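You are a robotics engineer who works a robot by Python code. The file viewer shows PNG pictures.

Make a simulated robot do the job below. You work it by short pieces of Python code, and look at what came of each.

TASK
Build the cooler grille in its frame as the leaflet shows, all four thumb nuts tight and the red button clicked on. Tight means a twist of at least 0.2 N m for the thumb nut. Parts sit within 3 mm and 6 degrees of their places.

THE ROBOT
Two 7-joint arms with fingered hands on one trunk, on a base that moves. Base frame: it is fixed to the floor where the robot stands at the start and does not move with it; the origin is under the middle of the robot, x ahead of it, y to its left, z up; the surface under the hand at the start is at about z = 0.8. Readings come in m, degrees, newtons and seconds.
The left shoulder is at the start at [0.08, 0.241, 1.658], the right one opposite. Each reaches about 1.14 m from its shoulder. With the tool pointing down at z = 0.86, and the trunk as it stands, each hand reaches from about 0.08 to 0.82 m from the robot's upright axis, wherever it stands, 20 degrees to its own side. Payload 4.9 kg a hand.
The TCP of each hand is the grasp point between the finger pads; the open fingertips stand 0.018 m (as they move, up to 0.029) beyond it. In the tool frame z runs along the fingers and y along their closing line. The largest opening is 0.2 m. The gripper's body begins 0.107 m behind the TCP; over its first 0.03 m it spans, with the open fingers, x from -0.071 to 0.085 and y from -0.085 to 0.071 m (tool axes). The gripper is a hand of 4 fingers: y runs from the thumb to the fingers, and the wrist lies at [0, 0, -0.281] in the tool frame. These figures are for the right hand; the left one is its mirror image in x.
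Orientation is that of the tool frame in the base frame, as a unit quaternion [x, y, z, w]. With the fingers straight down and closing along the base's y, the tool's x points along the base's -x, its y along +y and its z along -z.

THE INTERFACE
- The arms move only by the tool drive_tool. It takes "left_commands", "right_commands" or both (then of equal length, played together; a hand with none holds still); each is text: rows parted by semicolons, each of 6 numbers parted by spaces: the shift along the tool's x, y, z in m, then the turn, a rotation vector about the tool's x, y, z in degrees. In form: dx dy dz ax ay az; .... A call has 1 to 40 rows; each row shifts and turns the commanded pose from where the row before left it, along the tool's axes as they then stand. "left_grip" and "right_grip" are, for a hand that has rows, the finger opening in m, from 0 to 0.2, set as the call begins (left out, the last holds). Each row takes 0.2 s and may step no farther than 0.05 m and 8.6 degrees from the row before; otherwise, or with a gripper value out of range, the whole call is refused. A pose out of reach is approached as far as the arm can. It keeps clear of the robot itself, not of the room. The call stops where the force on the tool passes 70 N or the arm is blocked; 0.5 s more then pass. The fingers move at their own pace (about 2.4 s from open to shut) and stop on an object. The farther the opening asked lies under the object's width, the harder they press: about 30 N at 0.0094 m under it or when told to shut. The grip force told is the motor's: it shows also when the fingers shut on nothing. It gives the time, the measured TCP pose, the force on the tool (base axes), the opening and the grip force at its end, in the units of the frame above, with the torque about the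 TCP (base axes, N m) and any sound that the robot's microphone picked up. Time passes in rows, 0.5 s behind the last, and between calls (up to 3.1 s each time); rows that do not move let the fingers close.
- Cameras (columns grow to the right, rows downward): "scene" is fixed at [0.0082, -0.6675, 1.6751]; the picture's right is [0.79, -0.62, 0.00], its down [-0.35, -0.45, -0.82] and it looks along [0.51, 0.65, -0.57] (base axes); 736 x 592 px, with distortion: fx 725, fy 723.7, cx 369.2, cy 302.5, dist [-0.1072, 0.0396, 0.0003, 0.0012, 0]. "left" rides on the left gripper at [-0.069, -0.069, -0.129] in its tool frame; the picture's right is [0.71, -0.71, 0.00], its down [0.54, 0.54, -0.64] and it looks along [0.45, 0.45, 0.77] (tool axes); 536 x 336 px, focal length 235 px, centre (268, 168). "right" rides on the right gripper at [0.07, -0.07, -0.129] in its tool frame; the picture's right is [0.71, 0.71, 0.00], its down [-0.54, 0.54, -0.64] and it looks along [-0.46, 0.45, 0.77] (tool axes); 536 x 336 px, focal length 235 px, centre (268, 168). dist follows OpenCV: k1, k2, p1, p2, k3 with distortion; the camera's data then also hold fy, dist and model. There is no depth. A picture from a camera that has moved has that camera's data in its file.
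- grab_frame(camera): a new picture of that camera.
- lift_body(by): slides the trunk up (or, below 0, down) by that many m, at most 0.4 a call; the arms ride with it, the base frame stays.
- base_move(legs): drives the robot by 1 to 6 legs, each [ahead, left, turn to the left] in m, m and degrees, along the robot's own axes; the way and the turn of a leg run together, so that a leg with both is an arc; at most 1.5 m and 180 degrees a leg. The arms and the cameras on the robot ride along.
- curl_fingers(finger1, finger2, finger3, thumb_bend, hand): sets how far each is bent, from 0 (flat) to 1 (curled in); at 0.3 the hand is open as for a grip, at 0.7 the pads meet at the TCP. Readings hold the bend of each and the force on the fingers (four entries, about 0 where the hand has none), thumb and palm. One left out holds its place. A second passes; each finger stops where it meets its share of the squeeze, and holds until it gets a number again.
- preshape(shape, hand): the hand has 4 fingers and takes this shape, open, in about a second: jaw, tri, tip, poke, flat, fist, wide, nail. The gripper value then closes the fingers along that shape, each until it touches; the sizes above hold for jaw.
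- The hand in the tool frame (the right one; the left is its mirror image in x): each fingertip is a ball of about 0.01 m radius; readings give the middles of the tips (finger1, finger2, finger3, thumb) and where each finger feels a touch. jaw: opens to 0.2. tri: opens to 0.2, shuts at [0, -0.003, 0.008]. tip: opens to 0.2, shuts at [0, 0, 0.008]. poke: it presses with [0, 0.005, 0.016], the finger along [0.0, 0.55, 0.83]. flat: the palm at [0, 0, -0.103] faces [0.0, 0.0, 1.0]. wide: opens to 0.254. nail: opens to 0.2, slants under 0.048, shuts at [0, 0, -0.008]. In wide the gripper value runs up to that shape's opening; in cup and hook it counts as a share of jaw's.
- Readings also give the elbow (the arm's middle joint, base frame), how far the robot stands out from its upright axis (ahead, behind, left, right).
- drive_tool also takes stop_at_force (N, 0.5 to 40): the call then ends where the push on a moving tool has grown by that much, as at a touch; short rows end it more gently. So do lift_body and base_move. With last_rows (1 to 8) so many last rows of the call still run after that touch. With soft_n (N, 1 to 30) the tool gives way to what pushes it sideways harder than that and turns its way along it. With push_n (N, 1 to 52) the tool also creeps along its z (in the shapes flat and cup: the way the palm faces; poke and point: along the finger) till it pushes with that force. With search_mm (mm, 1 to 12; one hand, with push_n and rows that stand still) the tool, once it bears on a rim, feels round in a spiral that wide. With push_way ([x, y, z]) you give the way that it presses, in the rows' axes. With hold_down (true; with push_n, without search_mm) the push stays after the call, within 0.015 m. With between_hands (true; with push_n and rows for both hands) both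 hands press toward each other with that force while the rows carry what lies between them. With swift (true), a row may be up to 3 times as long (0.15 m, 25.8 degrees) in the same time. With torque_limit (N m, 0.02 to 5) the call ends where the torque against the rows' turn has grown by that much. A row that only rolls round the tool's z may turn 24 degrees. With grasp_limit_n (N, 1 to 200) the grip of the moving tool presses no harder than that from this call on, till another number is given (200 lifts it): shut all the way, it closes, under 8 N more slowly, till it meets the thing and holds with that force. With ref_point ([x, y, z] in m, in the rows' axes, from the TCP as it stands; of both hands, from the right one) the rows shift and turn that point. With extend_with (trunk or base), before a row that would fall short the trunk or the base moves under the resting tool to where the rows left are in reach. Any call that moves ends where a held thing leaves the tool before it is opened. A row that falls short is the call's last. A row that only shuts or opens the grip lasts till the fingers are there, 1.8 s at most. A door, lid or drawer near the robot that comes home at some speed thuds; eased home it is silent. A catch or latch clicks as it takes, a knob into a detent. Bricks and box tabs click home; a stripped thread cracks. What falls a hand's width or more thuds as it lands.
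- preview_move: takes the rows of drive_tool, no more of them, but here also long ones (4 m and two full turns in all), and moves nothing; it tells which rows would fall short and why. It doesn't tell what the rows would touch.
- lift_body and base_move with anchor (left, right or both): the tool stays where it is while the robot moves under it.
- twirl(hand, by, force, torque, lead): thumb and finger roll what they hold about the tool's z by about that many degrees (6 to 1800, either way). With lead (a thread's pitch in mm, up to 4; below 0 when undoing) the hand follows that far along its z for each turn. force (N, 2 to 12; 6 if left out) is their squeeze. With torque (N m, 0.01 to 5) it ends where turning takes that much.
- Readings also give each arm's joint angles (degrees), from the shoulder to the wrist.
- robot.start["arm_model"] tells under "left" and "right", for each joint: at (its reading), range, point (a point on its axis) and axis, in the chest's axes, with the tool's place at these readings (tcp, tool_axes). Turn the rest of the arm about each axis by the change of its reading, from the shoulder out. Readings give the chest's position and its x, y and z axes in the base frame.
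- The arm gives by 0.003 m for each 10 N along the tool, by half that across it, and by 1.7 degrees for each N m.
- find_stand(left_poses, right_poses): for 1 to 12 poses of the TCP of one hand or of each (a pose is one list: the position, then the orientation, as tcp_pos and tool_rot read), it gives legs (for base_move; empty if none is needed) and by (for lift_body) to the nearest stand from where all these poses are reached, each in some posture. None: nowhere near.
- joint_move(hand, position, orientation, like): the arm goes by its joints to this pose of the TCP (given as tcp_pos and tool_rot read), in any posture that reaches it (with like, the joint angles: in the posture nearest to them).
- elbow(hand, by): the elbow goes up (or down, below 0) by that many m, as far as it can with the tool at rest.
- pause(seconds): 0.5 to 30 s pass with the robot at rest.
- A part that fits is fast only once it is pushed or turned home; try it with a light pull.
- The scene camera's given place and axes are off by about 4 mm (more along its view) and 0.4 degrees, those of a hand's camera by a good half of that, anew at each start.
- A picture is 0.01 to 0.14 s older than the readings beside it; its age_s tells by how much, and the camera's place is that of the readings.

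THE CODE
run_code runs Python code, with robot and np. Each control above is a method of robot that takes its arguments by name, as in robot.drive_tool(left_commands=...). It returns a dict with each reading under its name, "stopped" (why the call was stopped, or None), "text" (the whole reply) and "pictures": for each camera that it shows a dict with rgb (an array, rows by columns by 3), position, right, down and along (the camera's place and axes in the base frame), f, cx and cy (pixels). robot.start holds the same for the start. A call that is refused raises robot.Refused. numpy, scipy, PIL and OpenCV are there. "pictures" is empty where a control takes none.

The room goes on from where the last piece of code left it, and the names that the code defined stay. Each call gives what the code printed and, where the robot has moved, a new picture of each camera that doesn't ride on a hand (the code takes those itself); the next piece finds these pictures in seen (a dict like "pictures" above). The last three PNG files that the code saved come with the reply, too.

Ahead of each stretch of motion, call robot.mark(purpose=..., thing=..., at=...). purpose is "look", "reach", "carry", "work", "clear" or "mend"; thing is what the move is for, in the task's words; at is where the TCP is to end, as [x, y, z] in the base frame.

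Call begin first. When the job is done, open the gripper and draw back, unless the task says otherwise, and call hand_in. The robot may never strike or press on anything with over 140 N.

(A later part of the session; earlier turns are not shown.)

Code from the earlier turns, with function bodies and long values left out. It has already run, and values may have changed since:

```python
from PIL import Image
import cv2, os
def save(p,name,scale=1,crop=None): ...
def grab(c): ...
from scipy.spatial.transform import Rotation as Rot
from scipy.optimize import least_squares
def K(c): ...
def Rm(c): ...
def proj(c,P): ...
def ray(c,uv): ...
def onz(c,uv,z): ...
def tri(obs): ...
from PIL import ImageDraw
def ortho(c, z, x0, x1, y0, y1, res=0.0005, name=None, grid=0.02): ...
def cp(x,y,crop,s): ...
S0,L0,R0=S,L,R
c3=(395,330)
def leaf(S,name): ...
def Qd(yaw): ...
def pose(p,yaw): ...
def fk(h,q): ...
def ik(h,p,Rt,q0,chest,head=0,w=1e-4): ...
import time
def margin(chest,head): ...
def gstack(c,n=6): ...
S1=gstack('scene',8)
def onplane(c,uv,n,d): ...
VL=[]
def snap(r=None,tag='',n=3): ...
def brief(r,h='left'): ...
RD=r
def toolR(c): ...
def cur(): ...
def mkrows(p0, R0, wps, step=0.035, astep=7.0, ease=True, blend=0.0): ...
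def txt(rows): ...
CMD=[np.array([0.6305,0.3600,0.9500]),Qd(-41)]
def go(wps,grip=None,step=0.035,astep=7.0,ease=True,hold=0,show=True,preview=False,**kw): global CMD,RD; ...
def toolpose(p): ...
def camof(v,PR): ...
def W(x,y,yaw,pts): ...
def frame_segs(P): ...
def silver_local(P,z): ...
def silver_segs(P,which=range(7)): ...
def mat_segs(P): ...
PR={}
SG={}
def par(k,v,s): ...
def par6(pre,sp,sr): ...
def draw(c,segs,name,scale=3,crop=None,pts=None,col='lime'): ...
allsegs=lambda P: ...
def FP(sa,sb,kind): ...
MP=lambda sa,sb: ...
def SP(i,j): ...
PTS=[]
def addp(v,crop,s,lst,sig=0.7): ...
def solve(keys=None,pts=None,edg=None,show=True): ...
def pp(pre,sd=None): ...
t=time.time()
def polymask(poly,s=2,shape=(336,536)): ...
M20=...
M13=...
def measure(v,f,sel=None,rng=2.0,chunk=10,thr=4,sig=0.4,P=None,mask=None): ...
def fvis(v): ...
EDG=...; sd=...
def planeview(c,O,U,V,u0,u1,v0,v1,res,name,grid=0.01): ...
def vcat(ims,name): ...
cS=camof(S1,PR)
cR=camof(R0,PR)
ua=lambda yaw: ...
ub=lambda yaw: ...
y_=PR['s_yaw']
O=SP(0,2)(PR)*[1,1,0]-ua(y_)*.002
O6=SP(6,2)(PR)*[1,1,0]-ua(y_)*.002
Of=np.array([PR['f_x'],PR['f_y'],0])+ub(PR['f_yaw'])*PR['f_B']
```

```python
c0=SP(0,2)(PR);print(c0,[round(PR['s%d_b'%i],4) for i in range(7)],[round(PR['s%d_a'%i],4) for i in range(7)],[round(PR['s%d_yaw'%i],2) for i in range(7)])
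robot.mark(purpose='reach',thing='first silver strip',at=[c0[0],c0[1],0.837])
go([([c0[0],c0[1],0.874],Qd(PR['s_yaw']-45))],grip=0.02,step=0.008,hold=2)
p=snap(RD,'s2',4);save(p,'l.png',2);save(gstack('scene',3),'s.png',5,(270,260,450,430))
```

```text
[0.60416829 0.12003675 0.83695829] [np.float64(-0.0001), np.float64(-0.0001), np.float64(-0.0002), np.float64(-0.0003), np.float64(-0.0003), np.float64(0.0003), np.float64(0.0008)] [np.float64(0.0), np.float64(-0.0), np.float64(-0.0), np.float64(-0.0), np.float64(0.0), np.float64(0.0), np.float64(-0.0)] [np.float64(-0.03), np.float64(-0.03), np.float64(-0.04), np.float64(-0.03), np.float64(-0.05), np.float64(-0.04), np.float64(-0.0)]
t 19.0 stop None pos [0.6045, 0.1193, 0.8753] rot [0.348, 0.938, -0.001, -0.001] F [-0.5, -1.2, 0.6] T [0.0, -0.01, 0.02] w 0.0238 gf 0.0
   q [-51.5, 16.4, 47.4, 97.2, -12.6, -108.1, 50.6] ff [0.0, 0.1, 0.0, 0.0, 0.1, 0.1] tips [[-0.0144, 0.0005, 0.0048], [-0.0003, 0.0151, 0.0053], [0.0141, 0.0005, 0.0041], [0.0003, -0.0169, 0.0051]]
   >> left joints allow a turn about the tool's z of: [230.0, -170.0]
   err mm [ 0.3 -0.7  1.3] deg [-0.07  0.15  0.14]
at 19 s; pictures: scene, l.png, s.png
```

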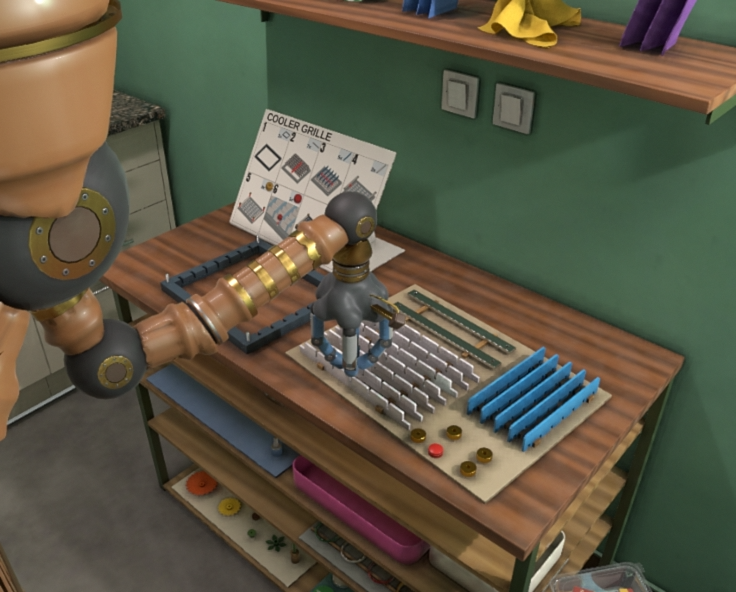

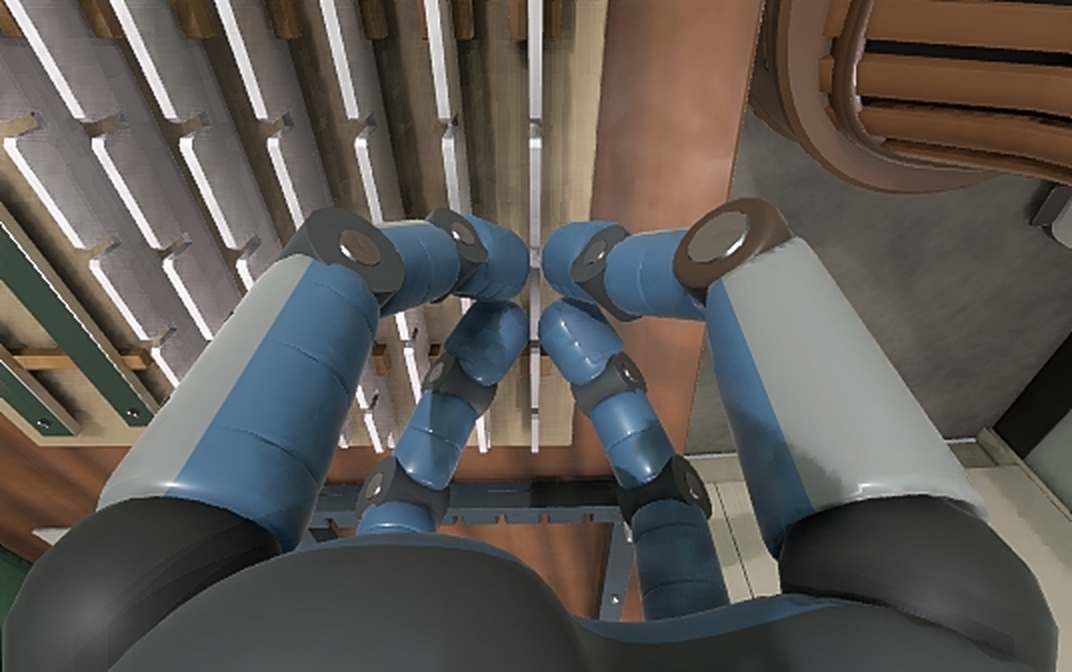

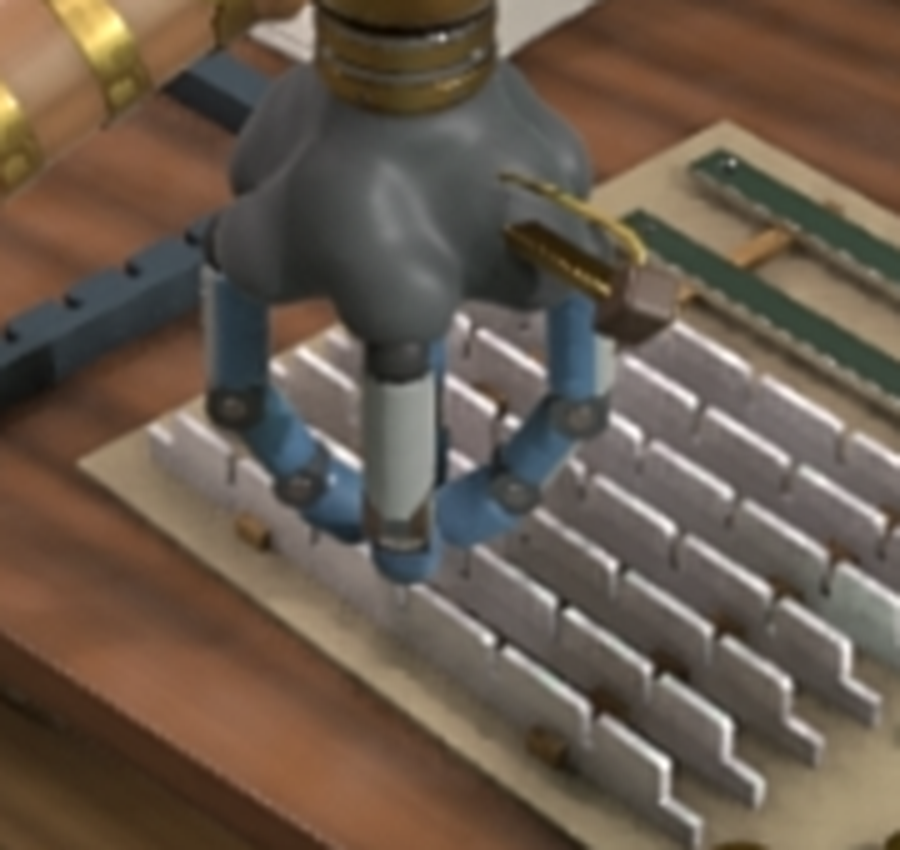

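```python
RD=robot.pause(seconds=0.5);brief(RD);print(RD['left_bend'])
p=snap(RD,'s2b',4);save(p,'l.png',6,(150,85,400,280))
VL[-2]['mask']=None
c=camof(p,PR);t_,R_=c['tool']
def tool2w(c,X): return c['tool'][0]+c['tool'][1].apply(X)
print(proj(c,tool2w(c,np.array(RD['left_fingertips']))))
Sx=gstack('scene',4);Sx['cal']='sc';cS=camof(Sx,PR)
vcat([planeview(cS,t_,R_.apply([0,1,0])*-1,[0,0,1],-.09,.09,-.03,.12,.0002,None)],'a.png')
```

```text
t 19.5 stop None pos [0.6045, 0.1194, 0.8753] rot [0.348, 0.938, -0.001, -0.001] F [1.0, -0.8, 0.0] T [-0.01, 0.0, 0.0] w 0.0208 gf 0.0
   q [-51.5, 16.4, 47.4, 97.2, -12.6, -108.1, 50.6] ff [0.0, 0.0, 0.0, 0.0, 0.0, 0.1] tips [[-0.0161, 0.0, 0.0065], [0.0001, 0.0158, 0.006], [0.0155, -0.0007, 0.0058], [-0.0001, -0.0177, 0.0067]]
[0.69, 0.69, 0.69, 0.66]
[[249.84275857 136.60050782]
 [251.6983372  163.26754896]
 [282.61985174 162.60078991]
 [285.46901343 134.9053458 ]]
at 19 s; pictures: scene, l.png, a.png
```

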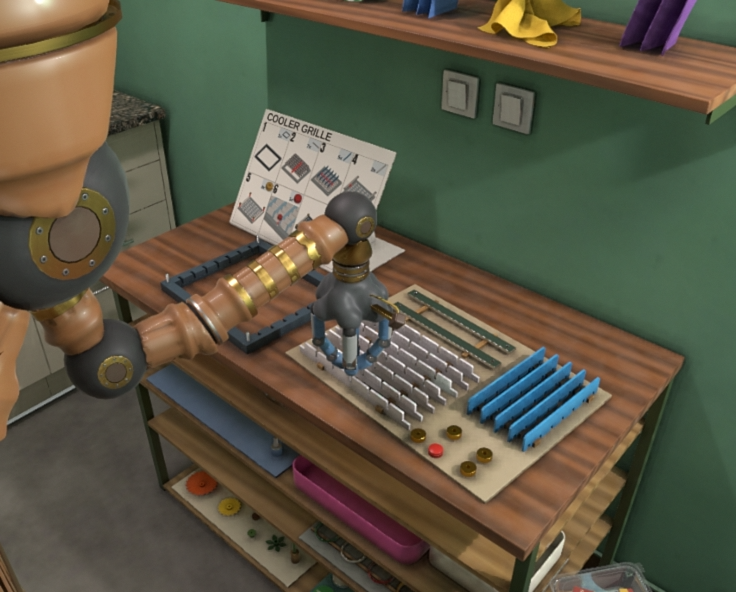

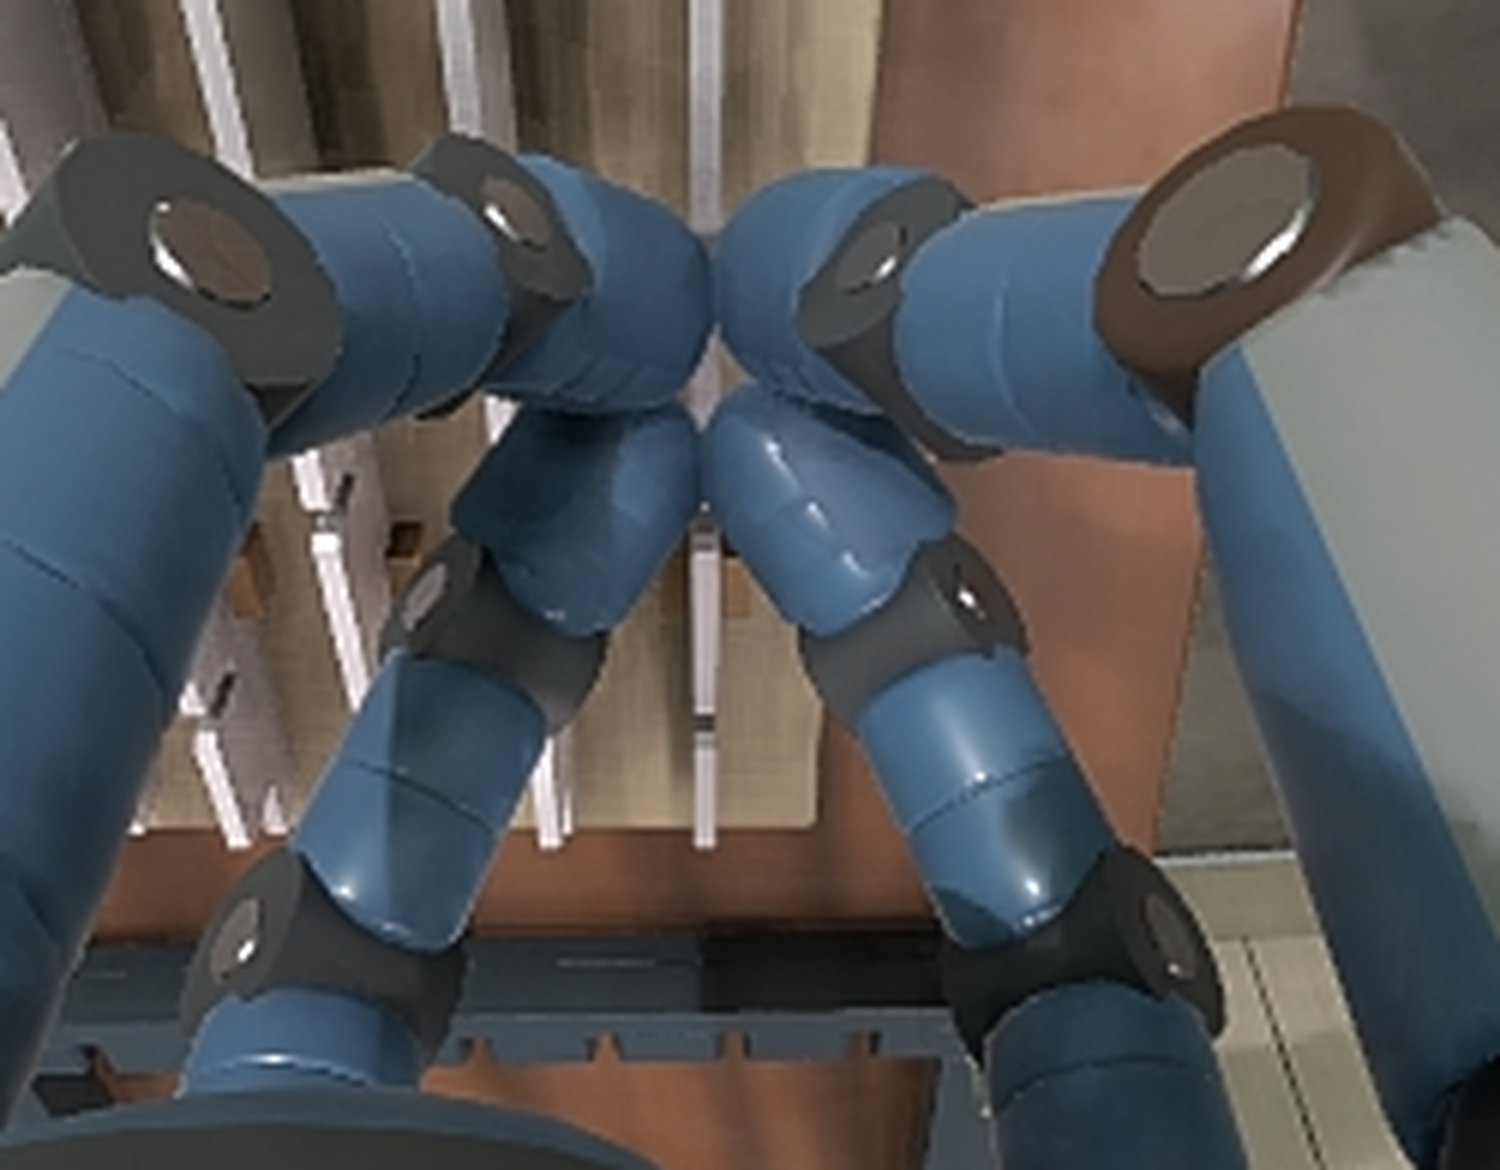

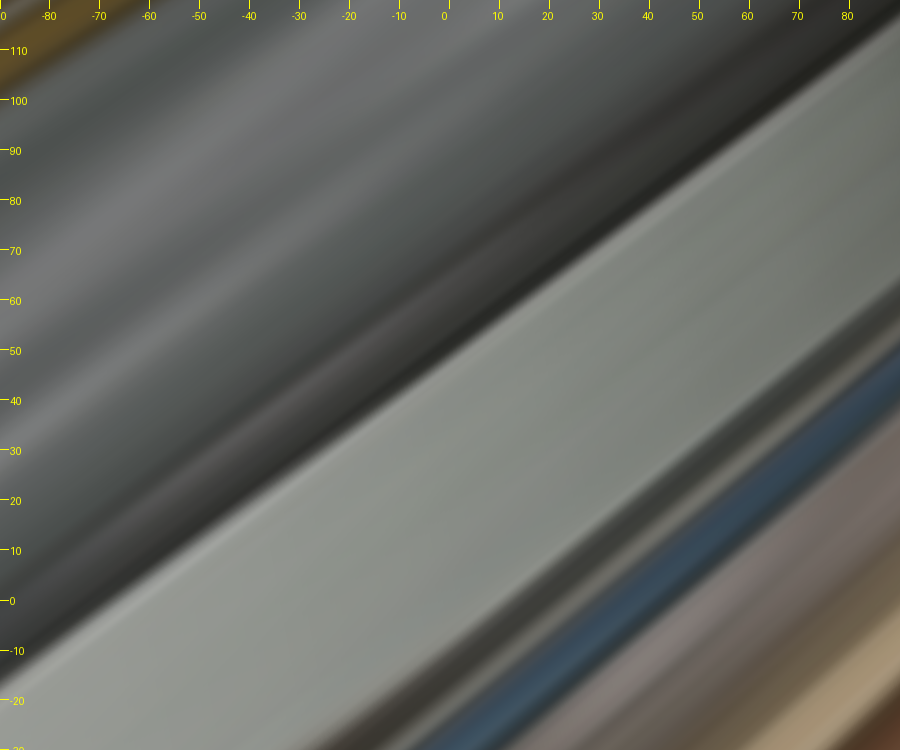

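```python
I=planeview(cS,t_,R_.apply([1,0,0]),[0,0,1],-.09,.09,-.03,.12,.00018,'a.png')
# knuckle positions from the hand camera: side discs lie ~10 mm off the finger's plane
def ontool(c,uv,n,d):
    t,Rr=c['tool'];nw=Rr.apply(n);X=onplane(c,uv,nw,d+nw@t);return Rr.inv().apply(X-t)
for off in (0.009,0.011):
    print('f1 PIP',ontool(c,cp(212,252,(150,85),6),[0,1,0],-off).round(4),'DIP',ontool(c,cp(514,213,(150,85),6),[0,1,0],-off).round(4))
    print('th PIP',ontool(c,cp(1227,220,(150,85),6),[1,0,0],-off).round(4),'DIP',ontool(c,cp(872,257,(150,85),6),[1,0,0],-off).round(4))
    print('f2 PIP',ontool(c,cp(237,940,(150,85),6),[1,0,0],-off).round(4),'DIP',ontool(c,cp(425,595,(150,85),6),[1,0,0],-off).round(4))
    print('f3 PIP',ontool(c,cp(1168,935,(150,85),6),[0,1,0],-off).round(4),'DIP',ontool(c,cp(975,597,(150,85),6),[0,1,0],-off).round(4))
```

```text
f1 PIP [-0.0572 -0.009  -0.041 ] DIP [-0.0346 -0.009  -0.0064]
th PIP [-0.009  -0.0603 -0.0405] DIP [-0.009  -0.0316 -0.0109]
f2 PIP [-0.009   0.0624 -0.0416] DIP [-0.009   0.0382 -0.0057]
f3 PIP [ 0.0623 -0.009  -0.0411] DIP [ 0.0364 -0.009  -0.0075]
f1 PIP [-0.0576 -0.011  -0.0439] DIP [-0.0357 -0.011  -0.0104]
th PIP [-0.011  -0.0606 -0.0434] DIP [-0.011  -0.0328 -0.0148]
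f2 PIP [-0.011   0.0579 -0.0444] DIP [-0.011   0.0346 -0.0098]
f3 PIP [ 0.0579 -0.011  -0.044 ] DIP [ 0.0329 -0.011  -0.0115]
at 19 s; pictures: a.png
```

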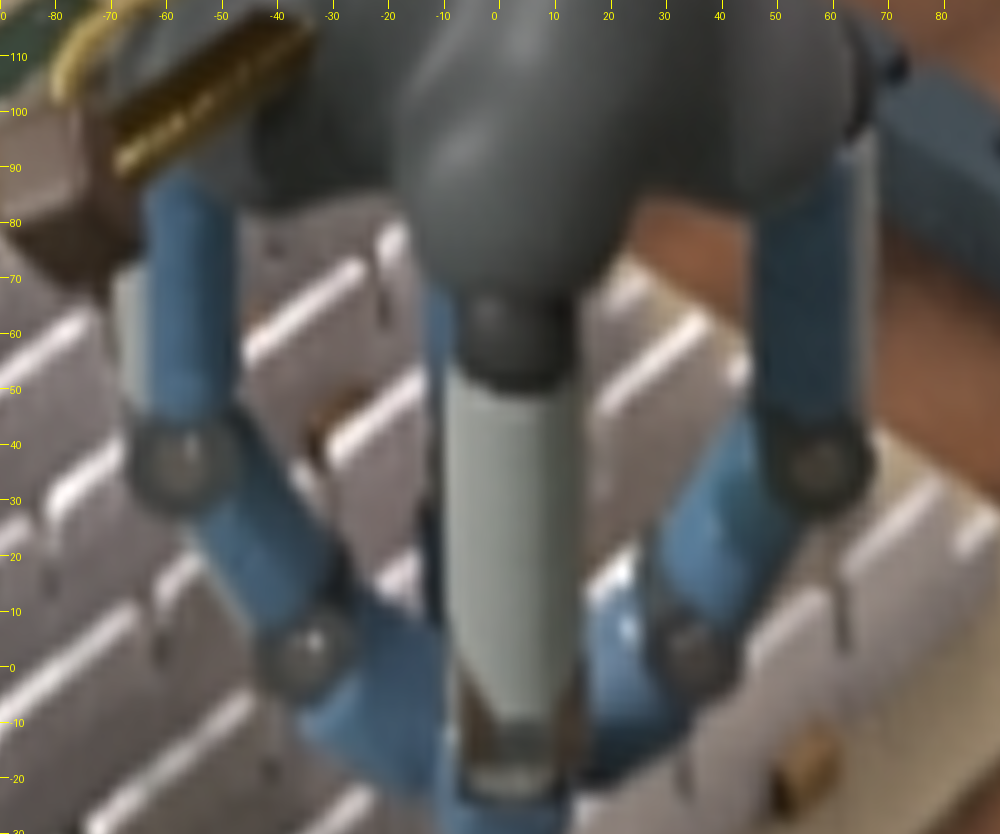

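```python
MC=polymask([(0,0),(1072,0),(1072,190),(700,190),(620,215),(540,212),(470,205),(420,200),(300,200),(170,380),(100,470),(0,470)])|polymask([(535,350),(575,400),(612,490),(625,560),(560,590),(500,545),(455,535),(455,480),(500,400)])
p['mask']=MC;par6('v'+p['tag']+'_',.0004,.08)
keys0=[k for k in PR if k.startswith(('vs2b','he_'))]
e=measure(p,silver_segs,rng=2.0,thr=15);solve([k for k in PR if k.startswith('vs2b')],[],[e])
EDG+= [measure(p,silver_segs,rng=1.5,thr=15),measure(p,mat_segs,lambda n:n in('m0','m1'),rng=2,thr=10,sig=.6),measure(p,frame_segs,lambda n:n in('Bob-','ib-'),rng=1.6)]
sd=solve(show=False)
for pre in('f_','s_','m_','he_','vs2b'): pp(pre,sd)
c=camof(p,PR);print('strip 0 in tool frame',c['tool'][1].inv().apply(SP(0,2)(PR)-c['tool'][0]), c['tool'][0]-CMD[0])
draw(c,np.concatenate([silver_segs(PR)[1],mat_segs(PR)[1]]),'b.png',4,(0,0,370,310))
```

```text
edge s2b silver_segs 163 med|r| px 0.06
f_x=0.6294(0.0008)  f_y=0.4993(0.0008)  f_zt=0.8225(0.0017)  f_z0=0.8011(0.0017)  f_A=0.1162(0.0002)  f_B=0.1350(0.0002)  f_wa=0.0212(0.0001)  f_wb=0.0229(0.0001)  f_pi=0.0317(0.0001)  f_m=0.0033(0.0001)  f_ds=0.0133(0.0001)  f_yaw=5.9051(0.1040)
s_x=0.6043(0.0009)  s_y=0.1203(0.0012)  s_z=0.8363(0.0018)  s_pi=0.0300(0.0002)  s_t=0.0040(0.0000)  s_ps=0.0479(0.0002)  s_ms=0.0030(0.0001)  s_Lb=0.1317(0.0007)  s_yaw=4.1786(0.1218)
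m_x=0.7640(0.0012)  m_y=0.0468(0.0011)  m_a=0.1784(0.0007)  m_b=0.2492(0.0005)  m_z=0.8073(0.0018)  m_yaw=4.1512(0.1090)
he_x=0.0030(0.0009)  he_rx=-0.2808(0.0556)  he_y=0.0000(0.0009)  he_ry=0.1465(0.0821)  he_z=0.0021(0.0016)  he_rz=-0.0142(0.0848)
vs2b_x=-0.0002(0.0003)  vs2b_rx=-0.0255(0.0576)  vs2b_y=0.0003(0.0003)  vs2b_ry=-0.0525(0.0600)  vs2b_z=0.0000(0.0003)  vs2b_rz=0.0141(0.0556)
strip 0 in tool frame [-0.00013803 -0.0003914   0.03861601] [0.00035724 0.00048224 0.00093835]
at 19 s; pictures: b.png
```

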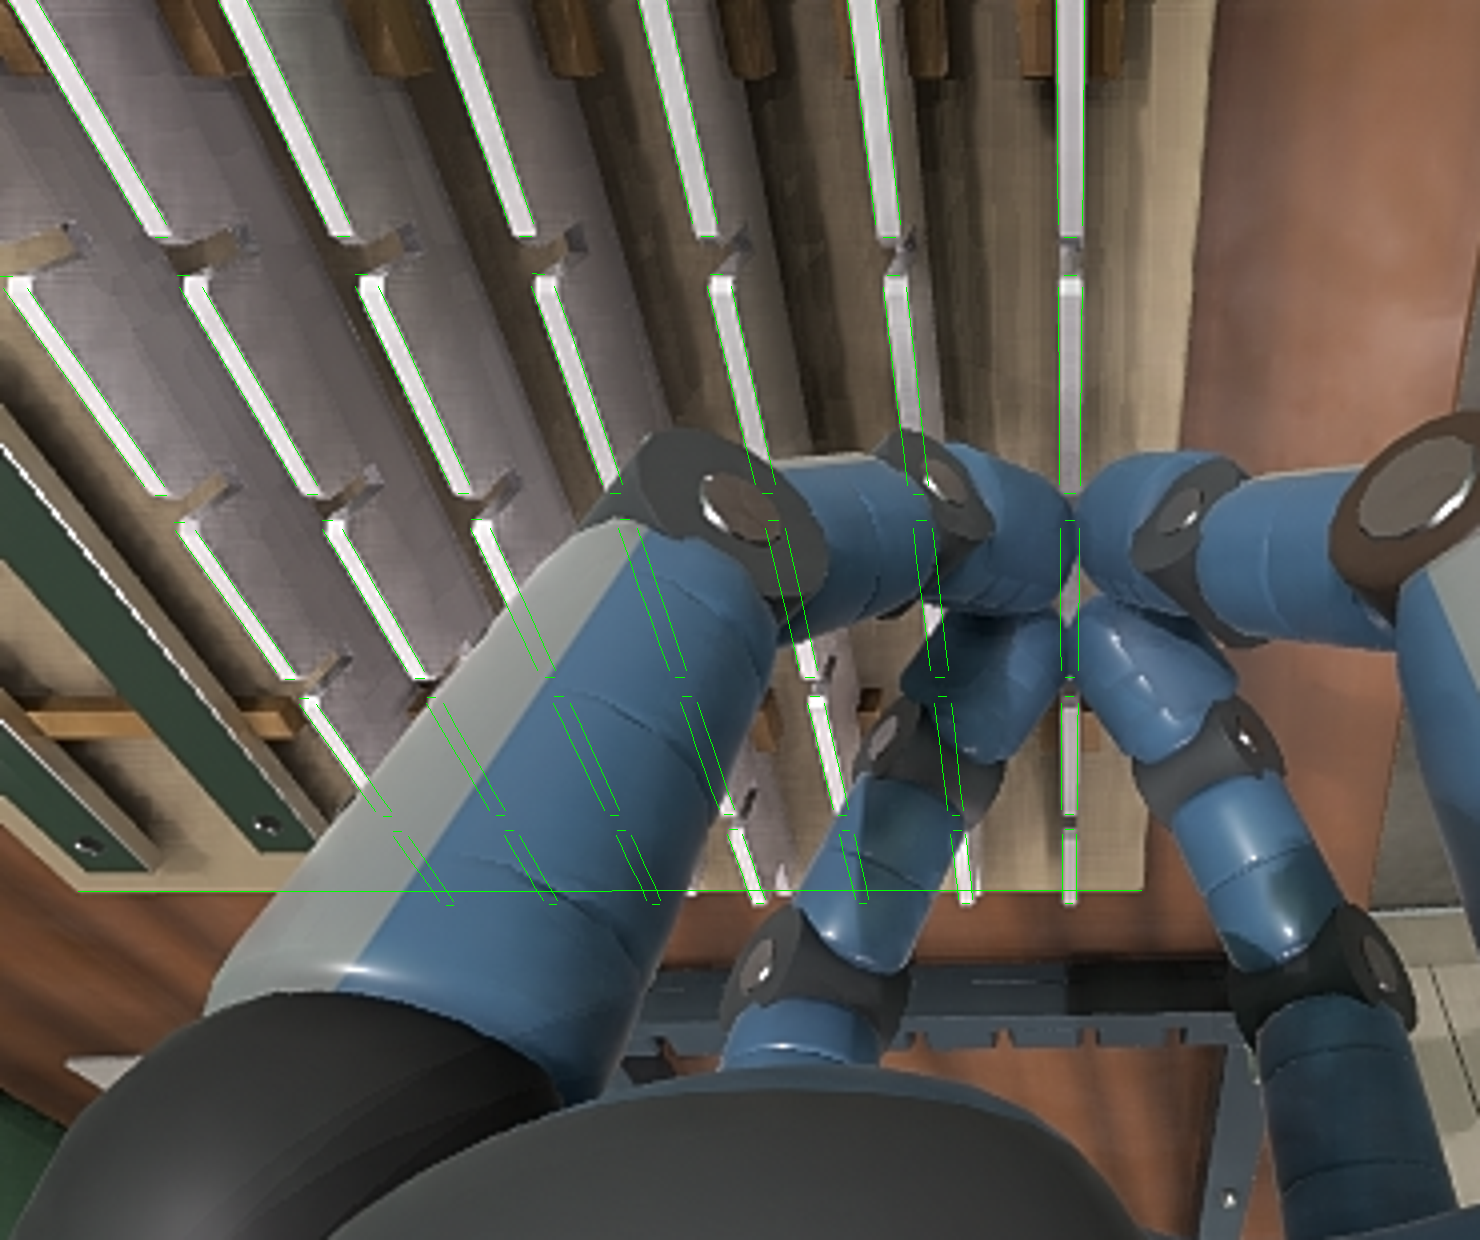

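```python
ys=PR['s_yaw'];c0=SP(0,2)(PR);BIAS=np.array([.0003,.0003,.001])
tgt=lambda z,da=-.0005:np.r_[(c0+ua(ys)*da)[:2],z]-BIAS
go([(tgt(.851),Qd(ys-45))],grip=0.026,step=0.01)
go([(tgt(.837),Qd(ys-45))],step=0.001,ease=False,stop_at_force=3)
p=snap(RD,'s3',2);save(p,'l.png',6,(150,85,400,280))
```

```text
t 20.6 stop None pos [0.6049, 0.1212, 0.8498] rot [0.348, 0.938, -0.001, -0.001] F [-0.2, 1.0, -0.1] T [-0.03, 0.0, -0.02] w 0.0252 gf 0.0
   q [-51.5, 15.5, 47.4, 94.6, -11.7, -105.1, 51.3] ff [0.0, 0.0, 0.0, 0.0, 0.0, 0.0] tips [[-0.0227, 0.0002, 0.0079], [0.0, 0.0222, 0.0089], [0.0224, -0.0009, 0.0087], [-0.0003, -0.0229, 0.0074]]
   >> left joints allow a turn about the tool's z of: [230.0, -170.0]
   err mm [ 1.4  1.4 -0.2] deg [-0.07  0.15  0.11]
t 23.7 stop stopped in row 13 (left hand): the force on the tool changed by as much as was asked; the commanded pose now lies on the row's line, as far along as the tool got pos [0.6051, 0.121, 0.8433] rot [0.348, 0.938, 0.0, 0.0] F [-2.1, -0.5, 0.3] T [0.02, 0.0, -0.01] w 0.0261 gf 0.0
   q [-51.6, 15.2, 47.4, 93.7, -11.5, -104.0, 51.7] ff [0.7, 0.7, 0.0, 0.0, 0.0, 0.1] tips [[-0.0227, 0.0002, 0.0079], [-0.0005, 0.0225, 0.0089], [0.0224, -0.0009, 0.0087], [-0.0003, -0.0229, 0.0074]]
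   >> left_touch: [[-0.0393, 0.0054, 0.0036], [-0.0055, 0.0397, 0.0045], -, -]
   >> left joints allow a turn about the tool's z of: [230.0, -170.0]
   >> stopped in row 13 (left hand): the force on the tool changed by as much as was asked; the commanded pose now lies on the row's line, as far along as the tool got
   err mm [0. 0. 0.] deg [0.   0.   0.11]
at 24 s; pictures: scene, l.png
```

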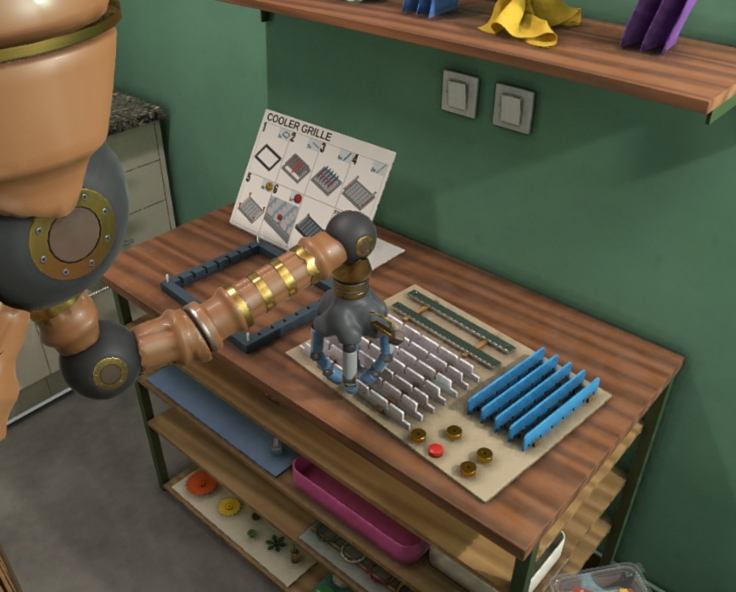

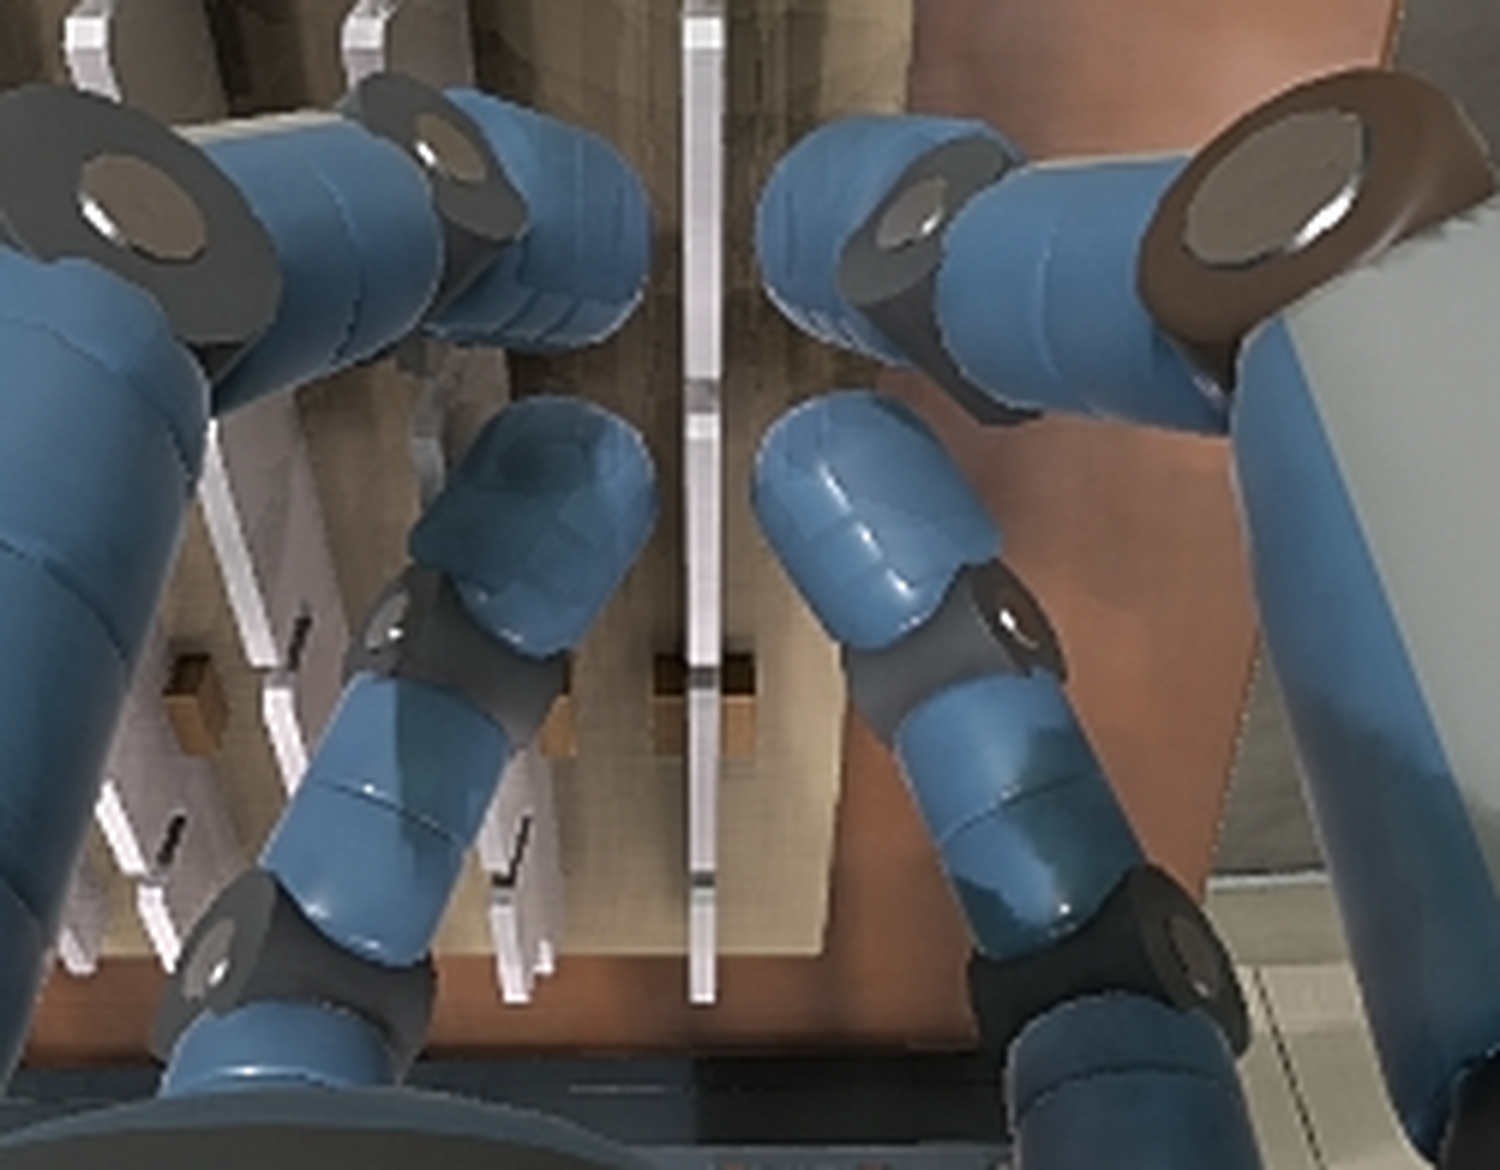

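```python
def rel(d,dR=None,**kw):
    R1=CMD[1] if dR is None else Rot.from_rotvec(dR,degrees=True)*CMD[1]
    return go([(CMD[0]+np.array(d),R1)],**kw)
rel(-ua(ys)*.0005,grip=0.016,hold=1)
rel([0,0,-.007],step=0.0007,ease=False,stop_at_force=2.5)
p=snap(RD,'s4',2);save(p,'l.png',6,(150,85,400,280))
```

```text
t 24.8 stop None pos [0.6051, 0.1208, 0.8428] rot [0.348, 0.938, -0.001, -0.001] F [0.5, 0.7, 0.1] T [0.01, 0.01, 0.03] w 0.0164 gf 0.1
   q [-51.6, 15.2, 47.4, 93.7, -11.4, -103.9, 51.7] ff [0.0, 0.1, 0.1, 0.1, 0.1, 0.0] tips [[-0.0189, -0.0001, 0.0081], [0.0, 0.0183, 0.0092], [0.0176, 0.0003, 0.0085], [-0.0005, -0.0181, 0.0082]]
   >> left joints allow a turn about the tool's z of: [230.0, -170.0]
   err mm [ 0.5 -0.2 -0.5] deg [-0.07  0.15  0.11]
t 27.3 stop stopped in row 10 (left hand): the force on the tool changed by as much as was asked; the commanded pose now lies on the row's line, as far along as the tool got pos [0.603, 0.1206, 0.8388] rot [0.348, 0.938, 0.0, 0.0] F [-0.2, -0.5, 0.2] T [-0.04, -0.06, 0.02] w 0.0174 gf 0.0
   q [-51.6, 14.9, 47.3, 93.4, -11.2, -103.5, 51.9] ff [0.6, 0.1, 0.1, 0.0, 0.0, 0.0] tips [[-0.0189, -0.0001, 0.0081], [-0.0004, 0.0173, 0.0084], [0.0176, 0.0003, 0.0085], [-0.0005, -0.0181, 0.0082]]
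   >> left_touch: [[-0.0413, 0.0039, -0.0001], -, -, -]
   >> left joints allow a turn about the tool's z of: [230.0, -170.0]
   >> stopped in row 10 (left hand): the force on the tool changed by as much as was asked; the commanded pose now lies on the row's line, as far along as the tool got
   err mm [0. 0. 0.] deg [0.   0.   0.11]
at 27 s; pictures: scene, l.png
```

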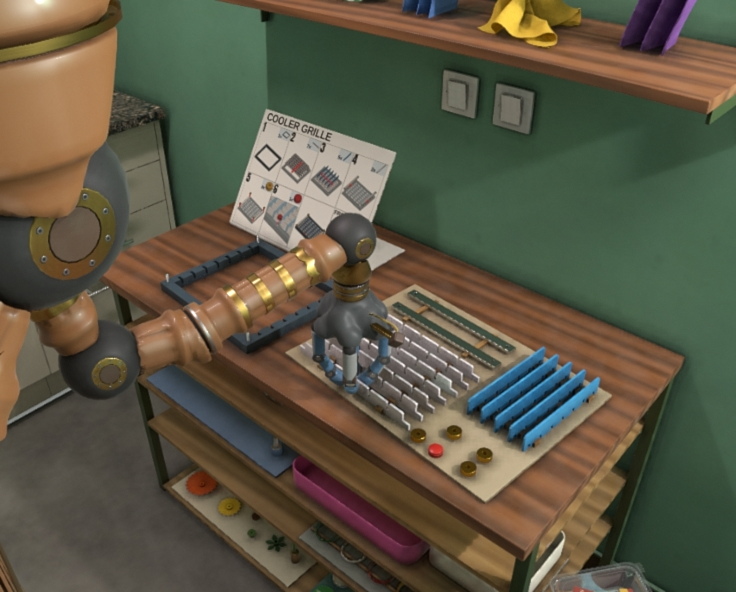

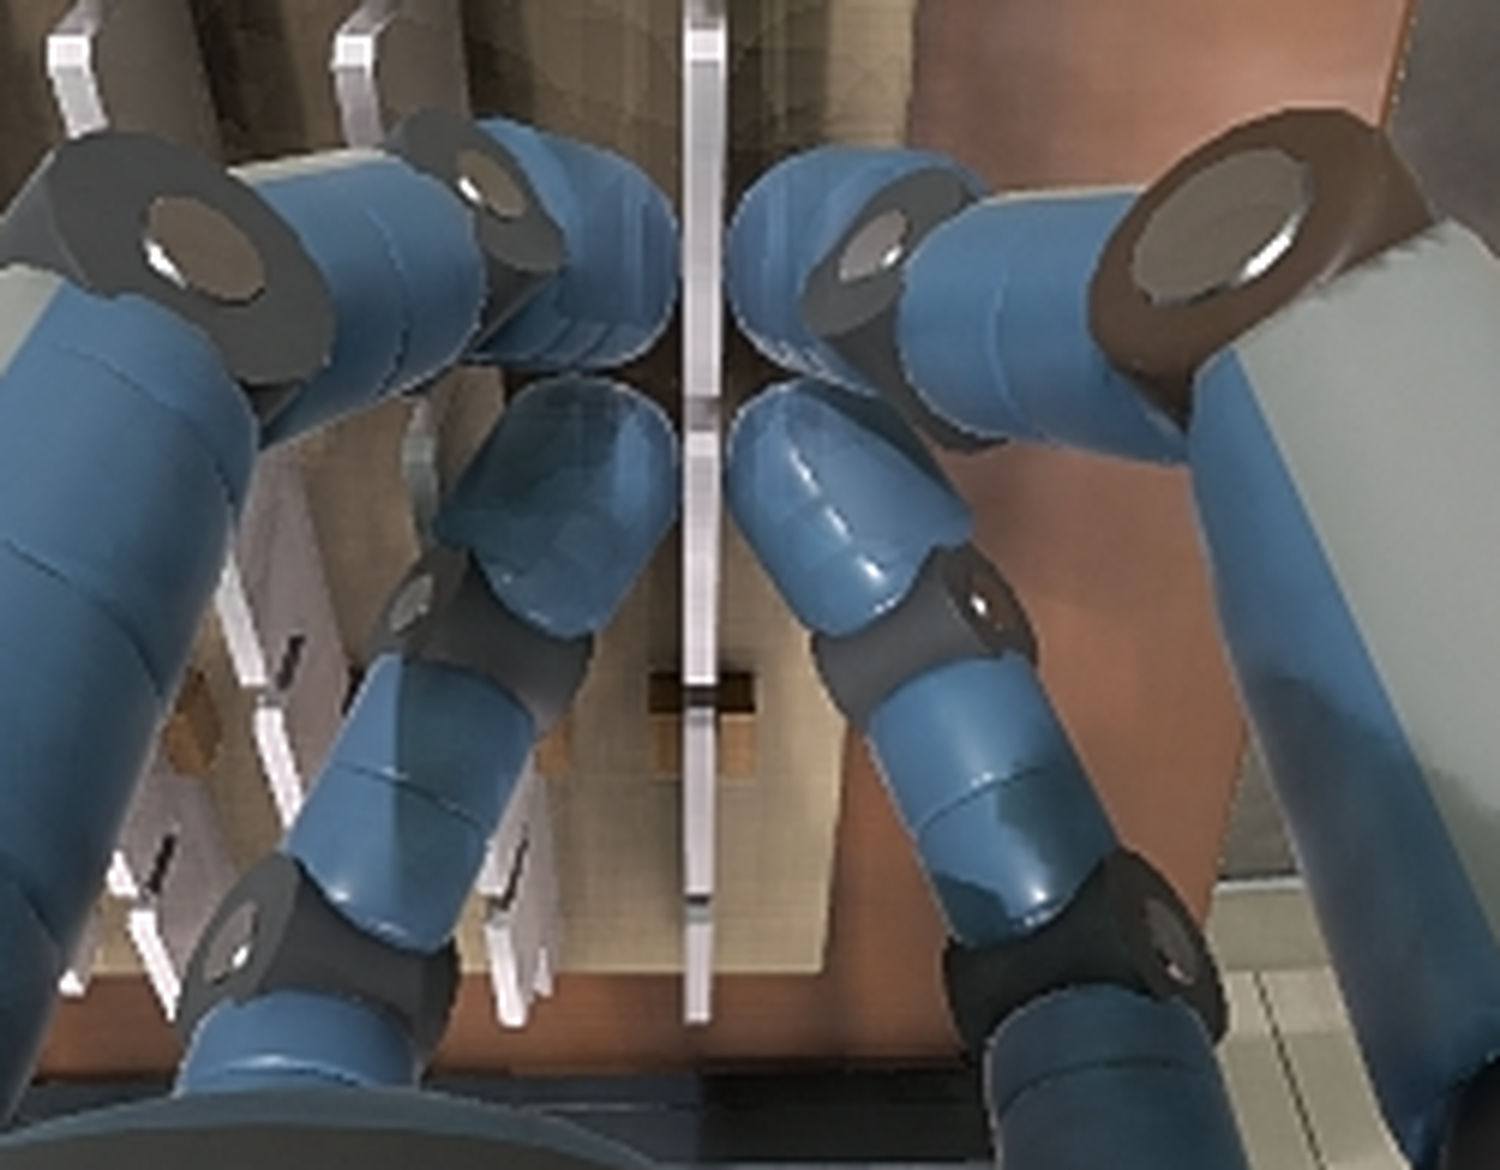

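```python
def go(wps,grip=None,step=0.035,astep=7.0,ease=True,hold=0,show=True,preview=False,**kw):
    global RD,CMD
    rows=mkrows(CMD[0],CMD[1],wps,step,astep,ease)+[np.zeros(6)]*hold
    if preview:
        print(robot.preview_move(left_commands=txt(rows))['text']);return
    if grip is not None: kw['left_grip']=grip
    RD=robot.drive_tool(left_commands=txt(rows),**kw)
    pm=np.array(RD['left_tcp_pos'])
    if RD['stopped']:
        a=CMD[0] if len(wps)==1 else np.array(wps[-2][0]);b=np.array(wps[-1][0],float);d=b-a
        if np.linalg.norm(d)>1e-5 and 'row\'s line' in RD['stopped']:
            CMD=[a+d*((pm-a)@d)/(d@d),wps[-1][1]]
        else: CMD=[pm,Rot.from_quat(RD['left_tool_rot'])]
    else: CMD=[np.array(wps[-1][0],float),wps[-1][1]]
    if show: brief(RD)
    Rr=Rot.from_quat(RD['left_tool_rot'])
    print('   err mm',((pm-CMD[0])*1e3).round(1),'deg',(Rr*CMD[1].inv()).as_rotvec(degrees=True).round(2))
    return RD
def brief(r,h='left'):
    print('t',r['time_s'],'STOPPED' if r['stopped'] else '','pos',r[h+'_tcp_pos'],'F',r[h+'_ft_force'],'T',r[h+'_torque'],'w',r[h+'_width'],'gf',r[h+'_grip_force'],'ff',r[h+'_finger forces'][:3]+r[h+'_finger forces'][4:])
    print('   q',r[h+'_joint angles'],'tips',(np.array(r[h+'_fingertips'])*1e3).round(1).tolist())
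    known=('left_','right_','time_s','trunk','robot x','stands','chest','left joints allow')
    for l in r['text'].split('\n'):
        if not l.startswith(known) or 'touch' in l: print('   >>',l)
CMD[0]=np.array([0.6039,0.1208,0.8388])
rel([0,0,0],grip=0.0,grasp_limit_n=20,hold=2)
p=snap(RD,'s5',2);save(p,'l.png',6,(150,85,400,280))
```

```text
t 28.4  pos [0.603, 0.1207, 0.8384] F [0.4, -0.3, 0.2] T [0.0, 0.01, -0.03] w 0.0107 gf 20.3 ff [16.7, 16.1, 15.2, 16.2, 0.0]
   q [-51.6, 14.9, 47.3, 93.4, -11.2, -103.4, 51.9] tips [[-12.2, 0.8, 6.5], [-1.4, 11.8, 6.3], [11.7, -0.7, 6.1], [0.1, -12.3, 5.6]]
   >> left_touch: [[-0.0069, -0.0019, 0.0066], [0.0019, 0.0073, 0.0079], [0.0063, 0.0022, 0.0062], [-0.0024, -0.007, 0.0056]]
   err mm [-0.9 -0.1 -0.4] deg [-0.07  0.15  0.07]
at 28 s; pictures: scene, l.png
```

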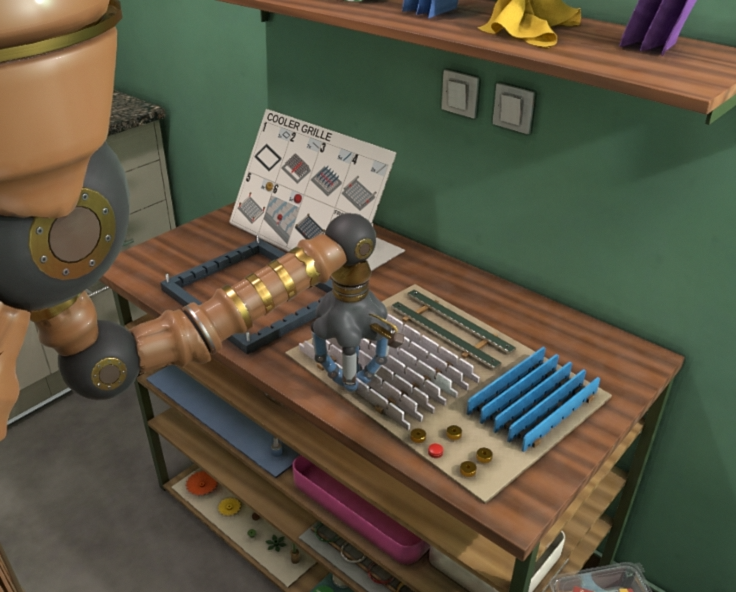

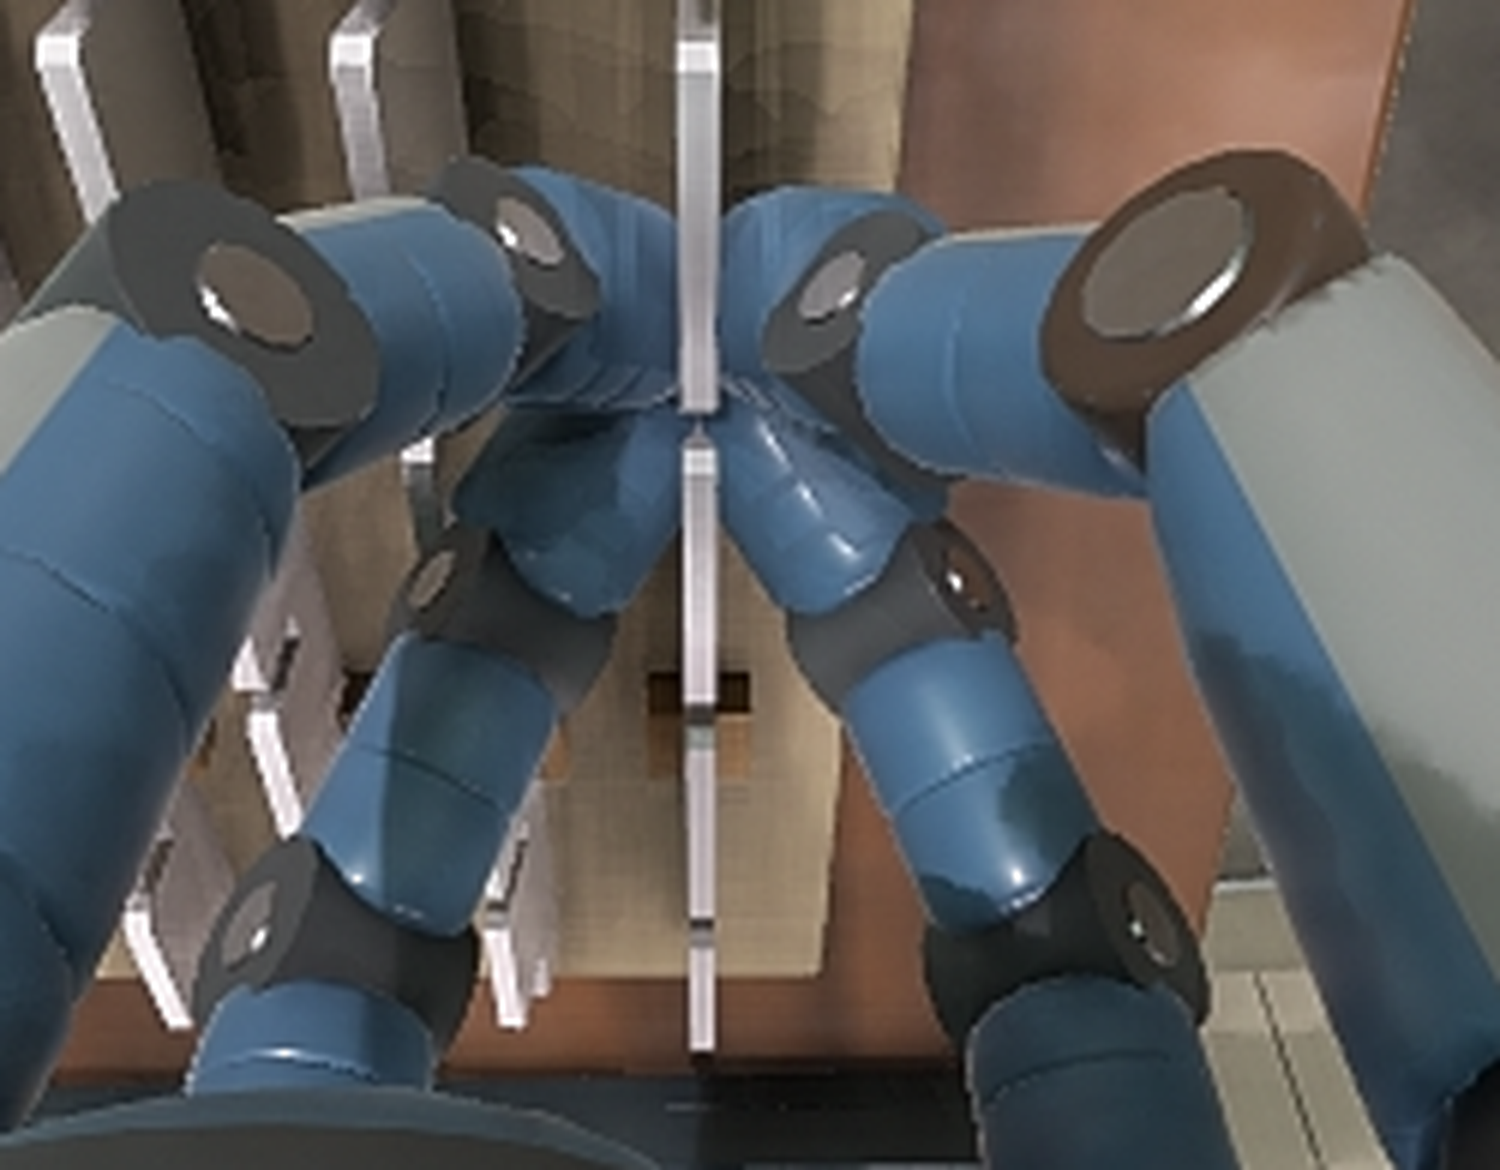

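```python
def slotpos(i,z): return W(PR['f_x'],PR['f_y'],PR['f_yaw'],[(i-3)*PR['f_pi'],0,z])
yf=PR['f_yaw'];T0=slotpos(0,.862)
robot.mark(purpose='carry',thing='first silver strip',at=list(slotpos(0,.84)))
p0=CMD[0].copy()
go([(p0+[0,0,.012],CMD[1])],step=0.006,ease=False)
p=snap(RD,'s6',2);save(p,'l.png',6,(150,85,400,280))
```

```text
t 30.0  pos [0.6029, 0.12, 0.8497] F [-0.4, 0.1, -0.5] T [0.03, 0.0, -0.01] w 0.0108 gf 19.8 ff [18.7, 16.3, 16.7, 17.4, 0.1]
   q [-51.4, 15.3, 47.0, 94.7, -11.5, -105.0, 51.7] tips [[-12.2, 0.8, 6.5], [-1.4, 11.8, 6.3], [11.7, -0.7, 6.1], [0.1, -12.3, 5.6]]
   >> left_touch: [[-0.0073, -0.0027, 0.0073], [0.002, 0.0073, 0.0061], [0.006, 0.0022, 0.0063], [-0.0031, -0.0065, 0.0057]]
   err mm [-1.  -0.8 -1.1] deg [-0.07  0.15  0.11]
at 30 s; pictures: scene, l.png
```

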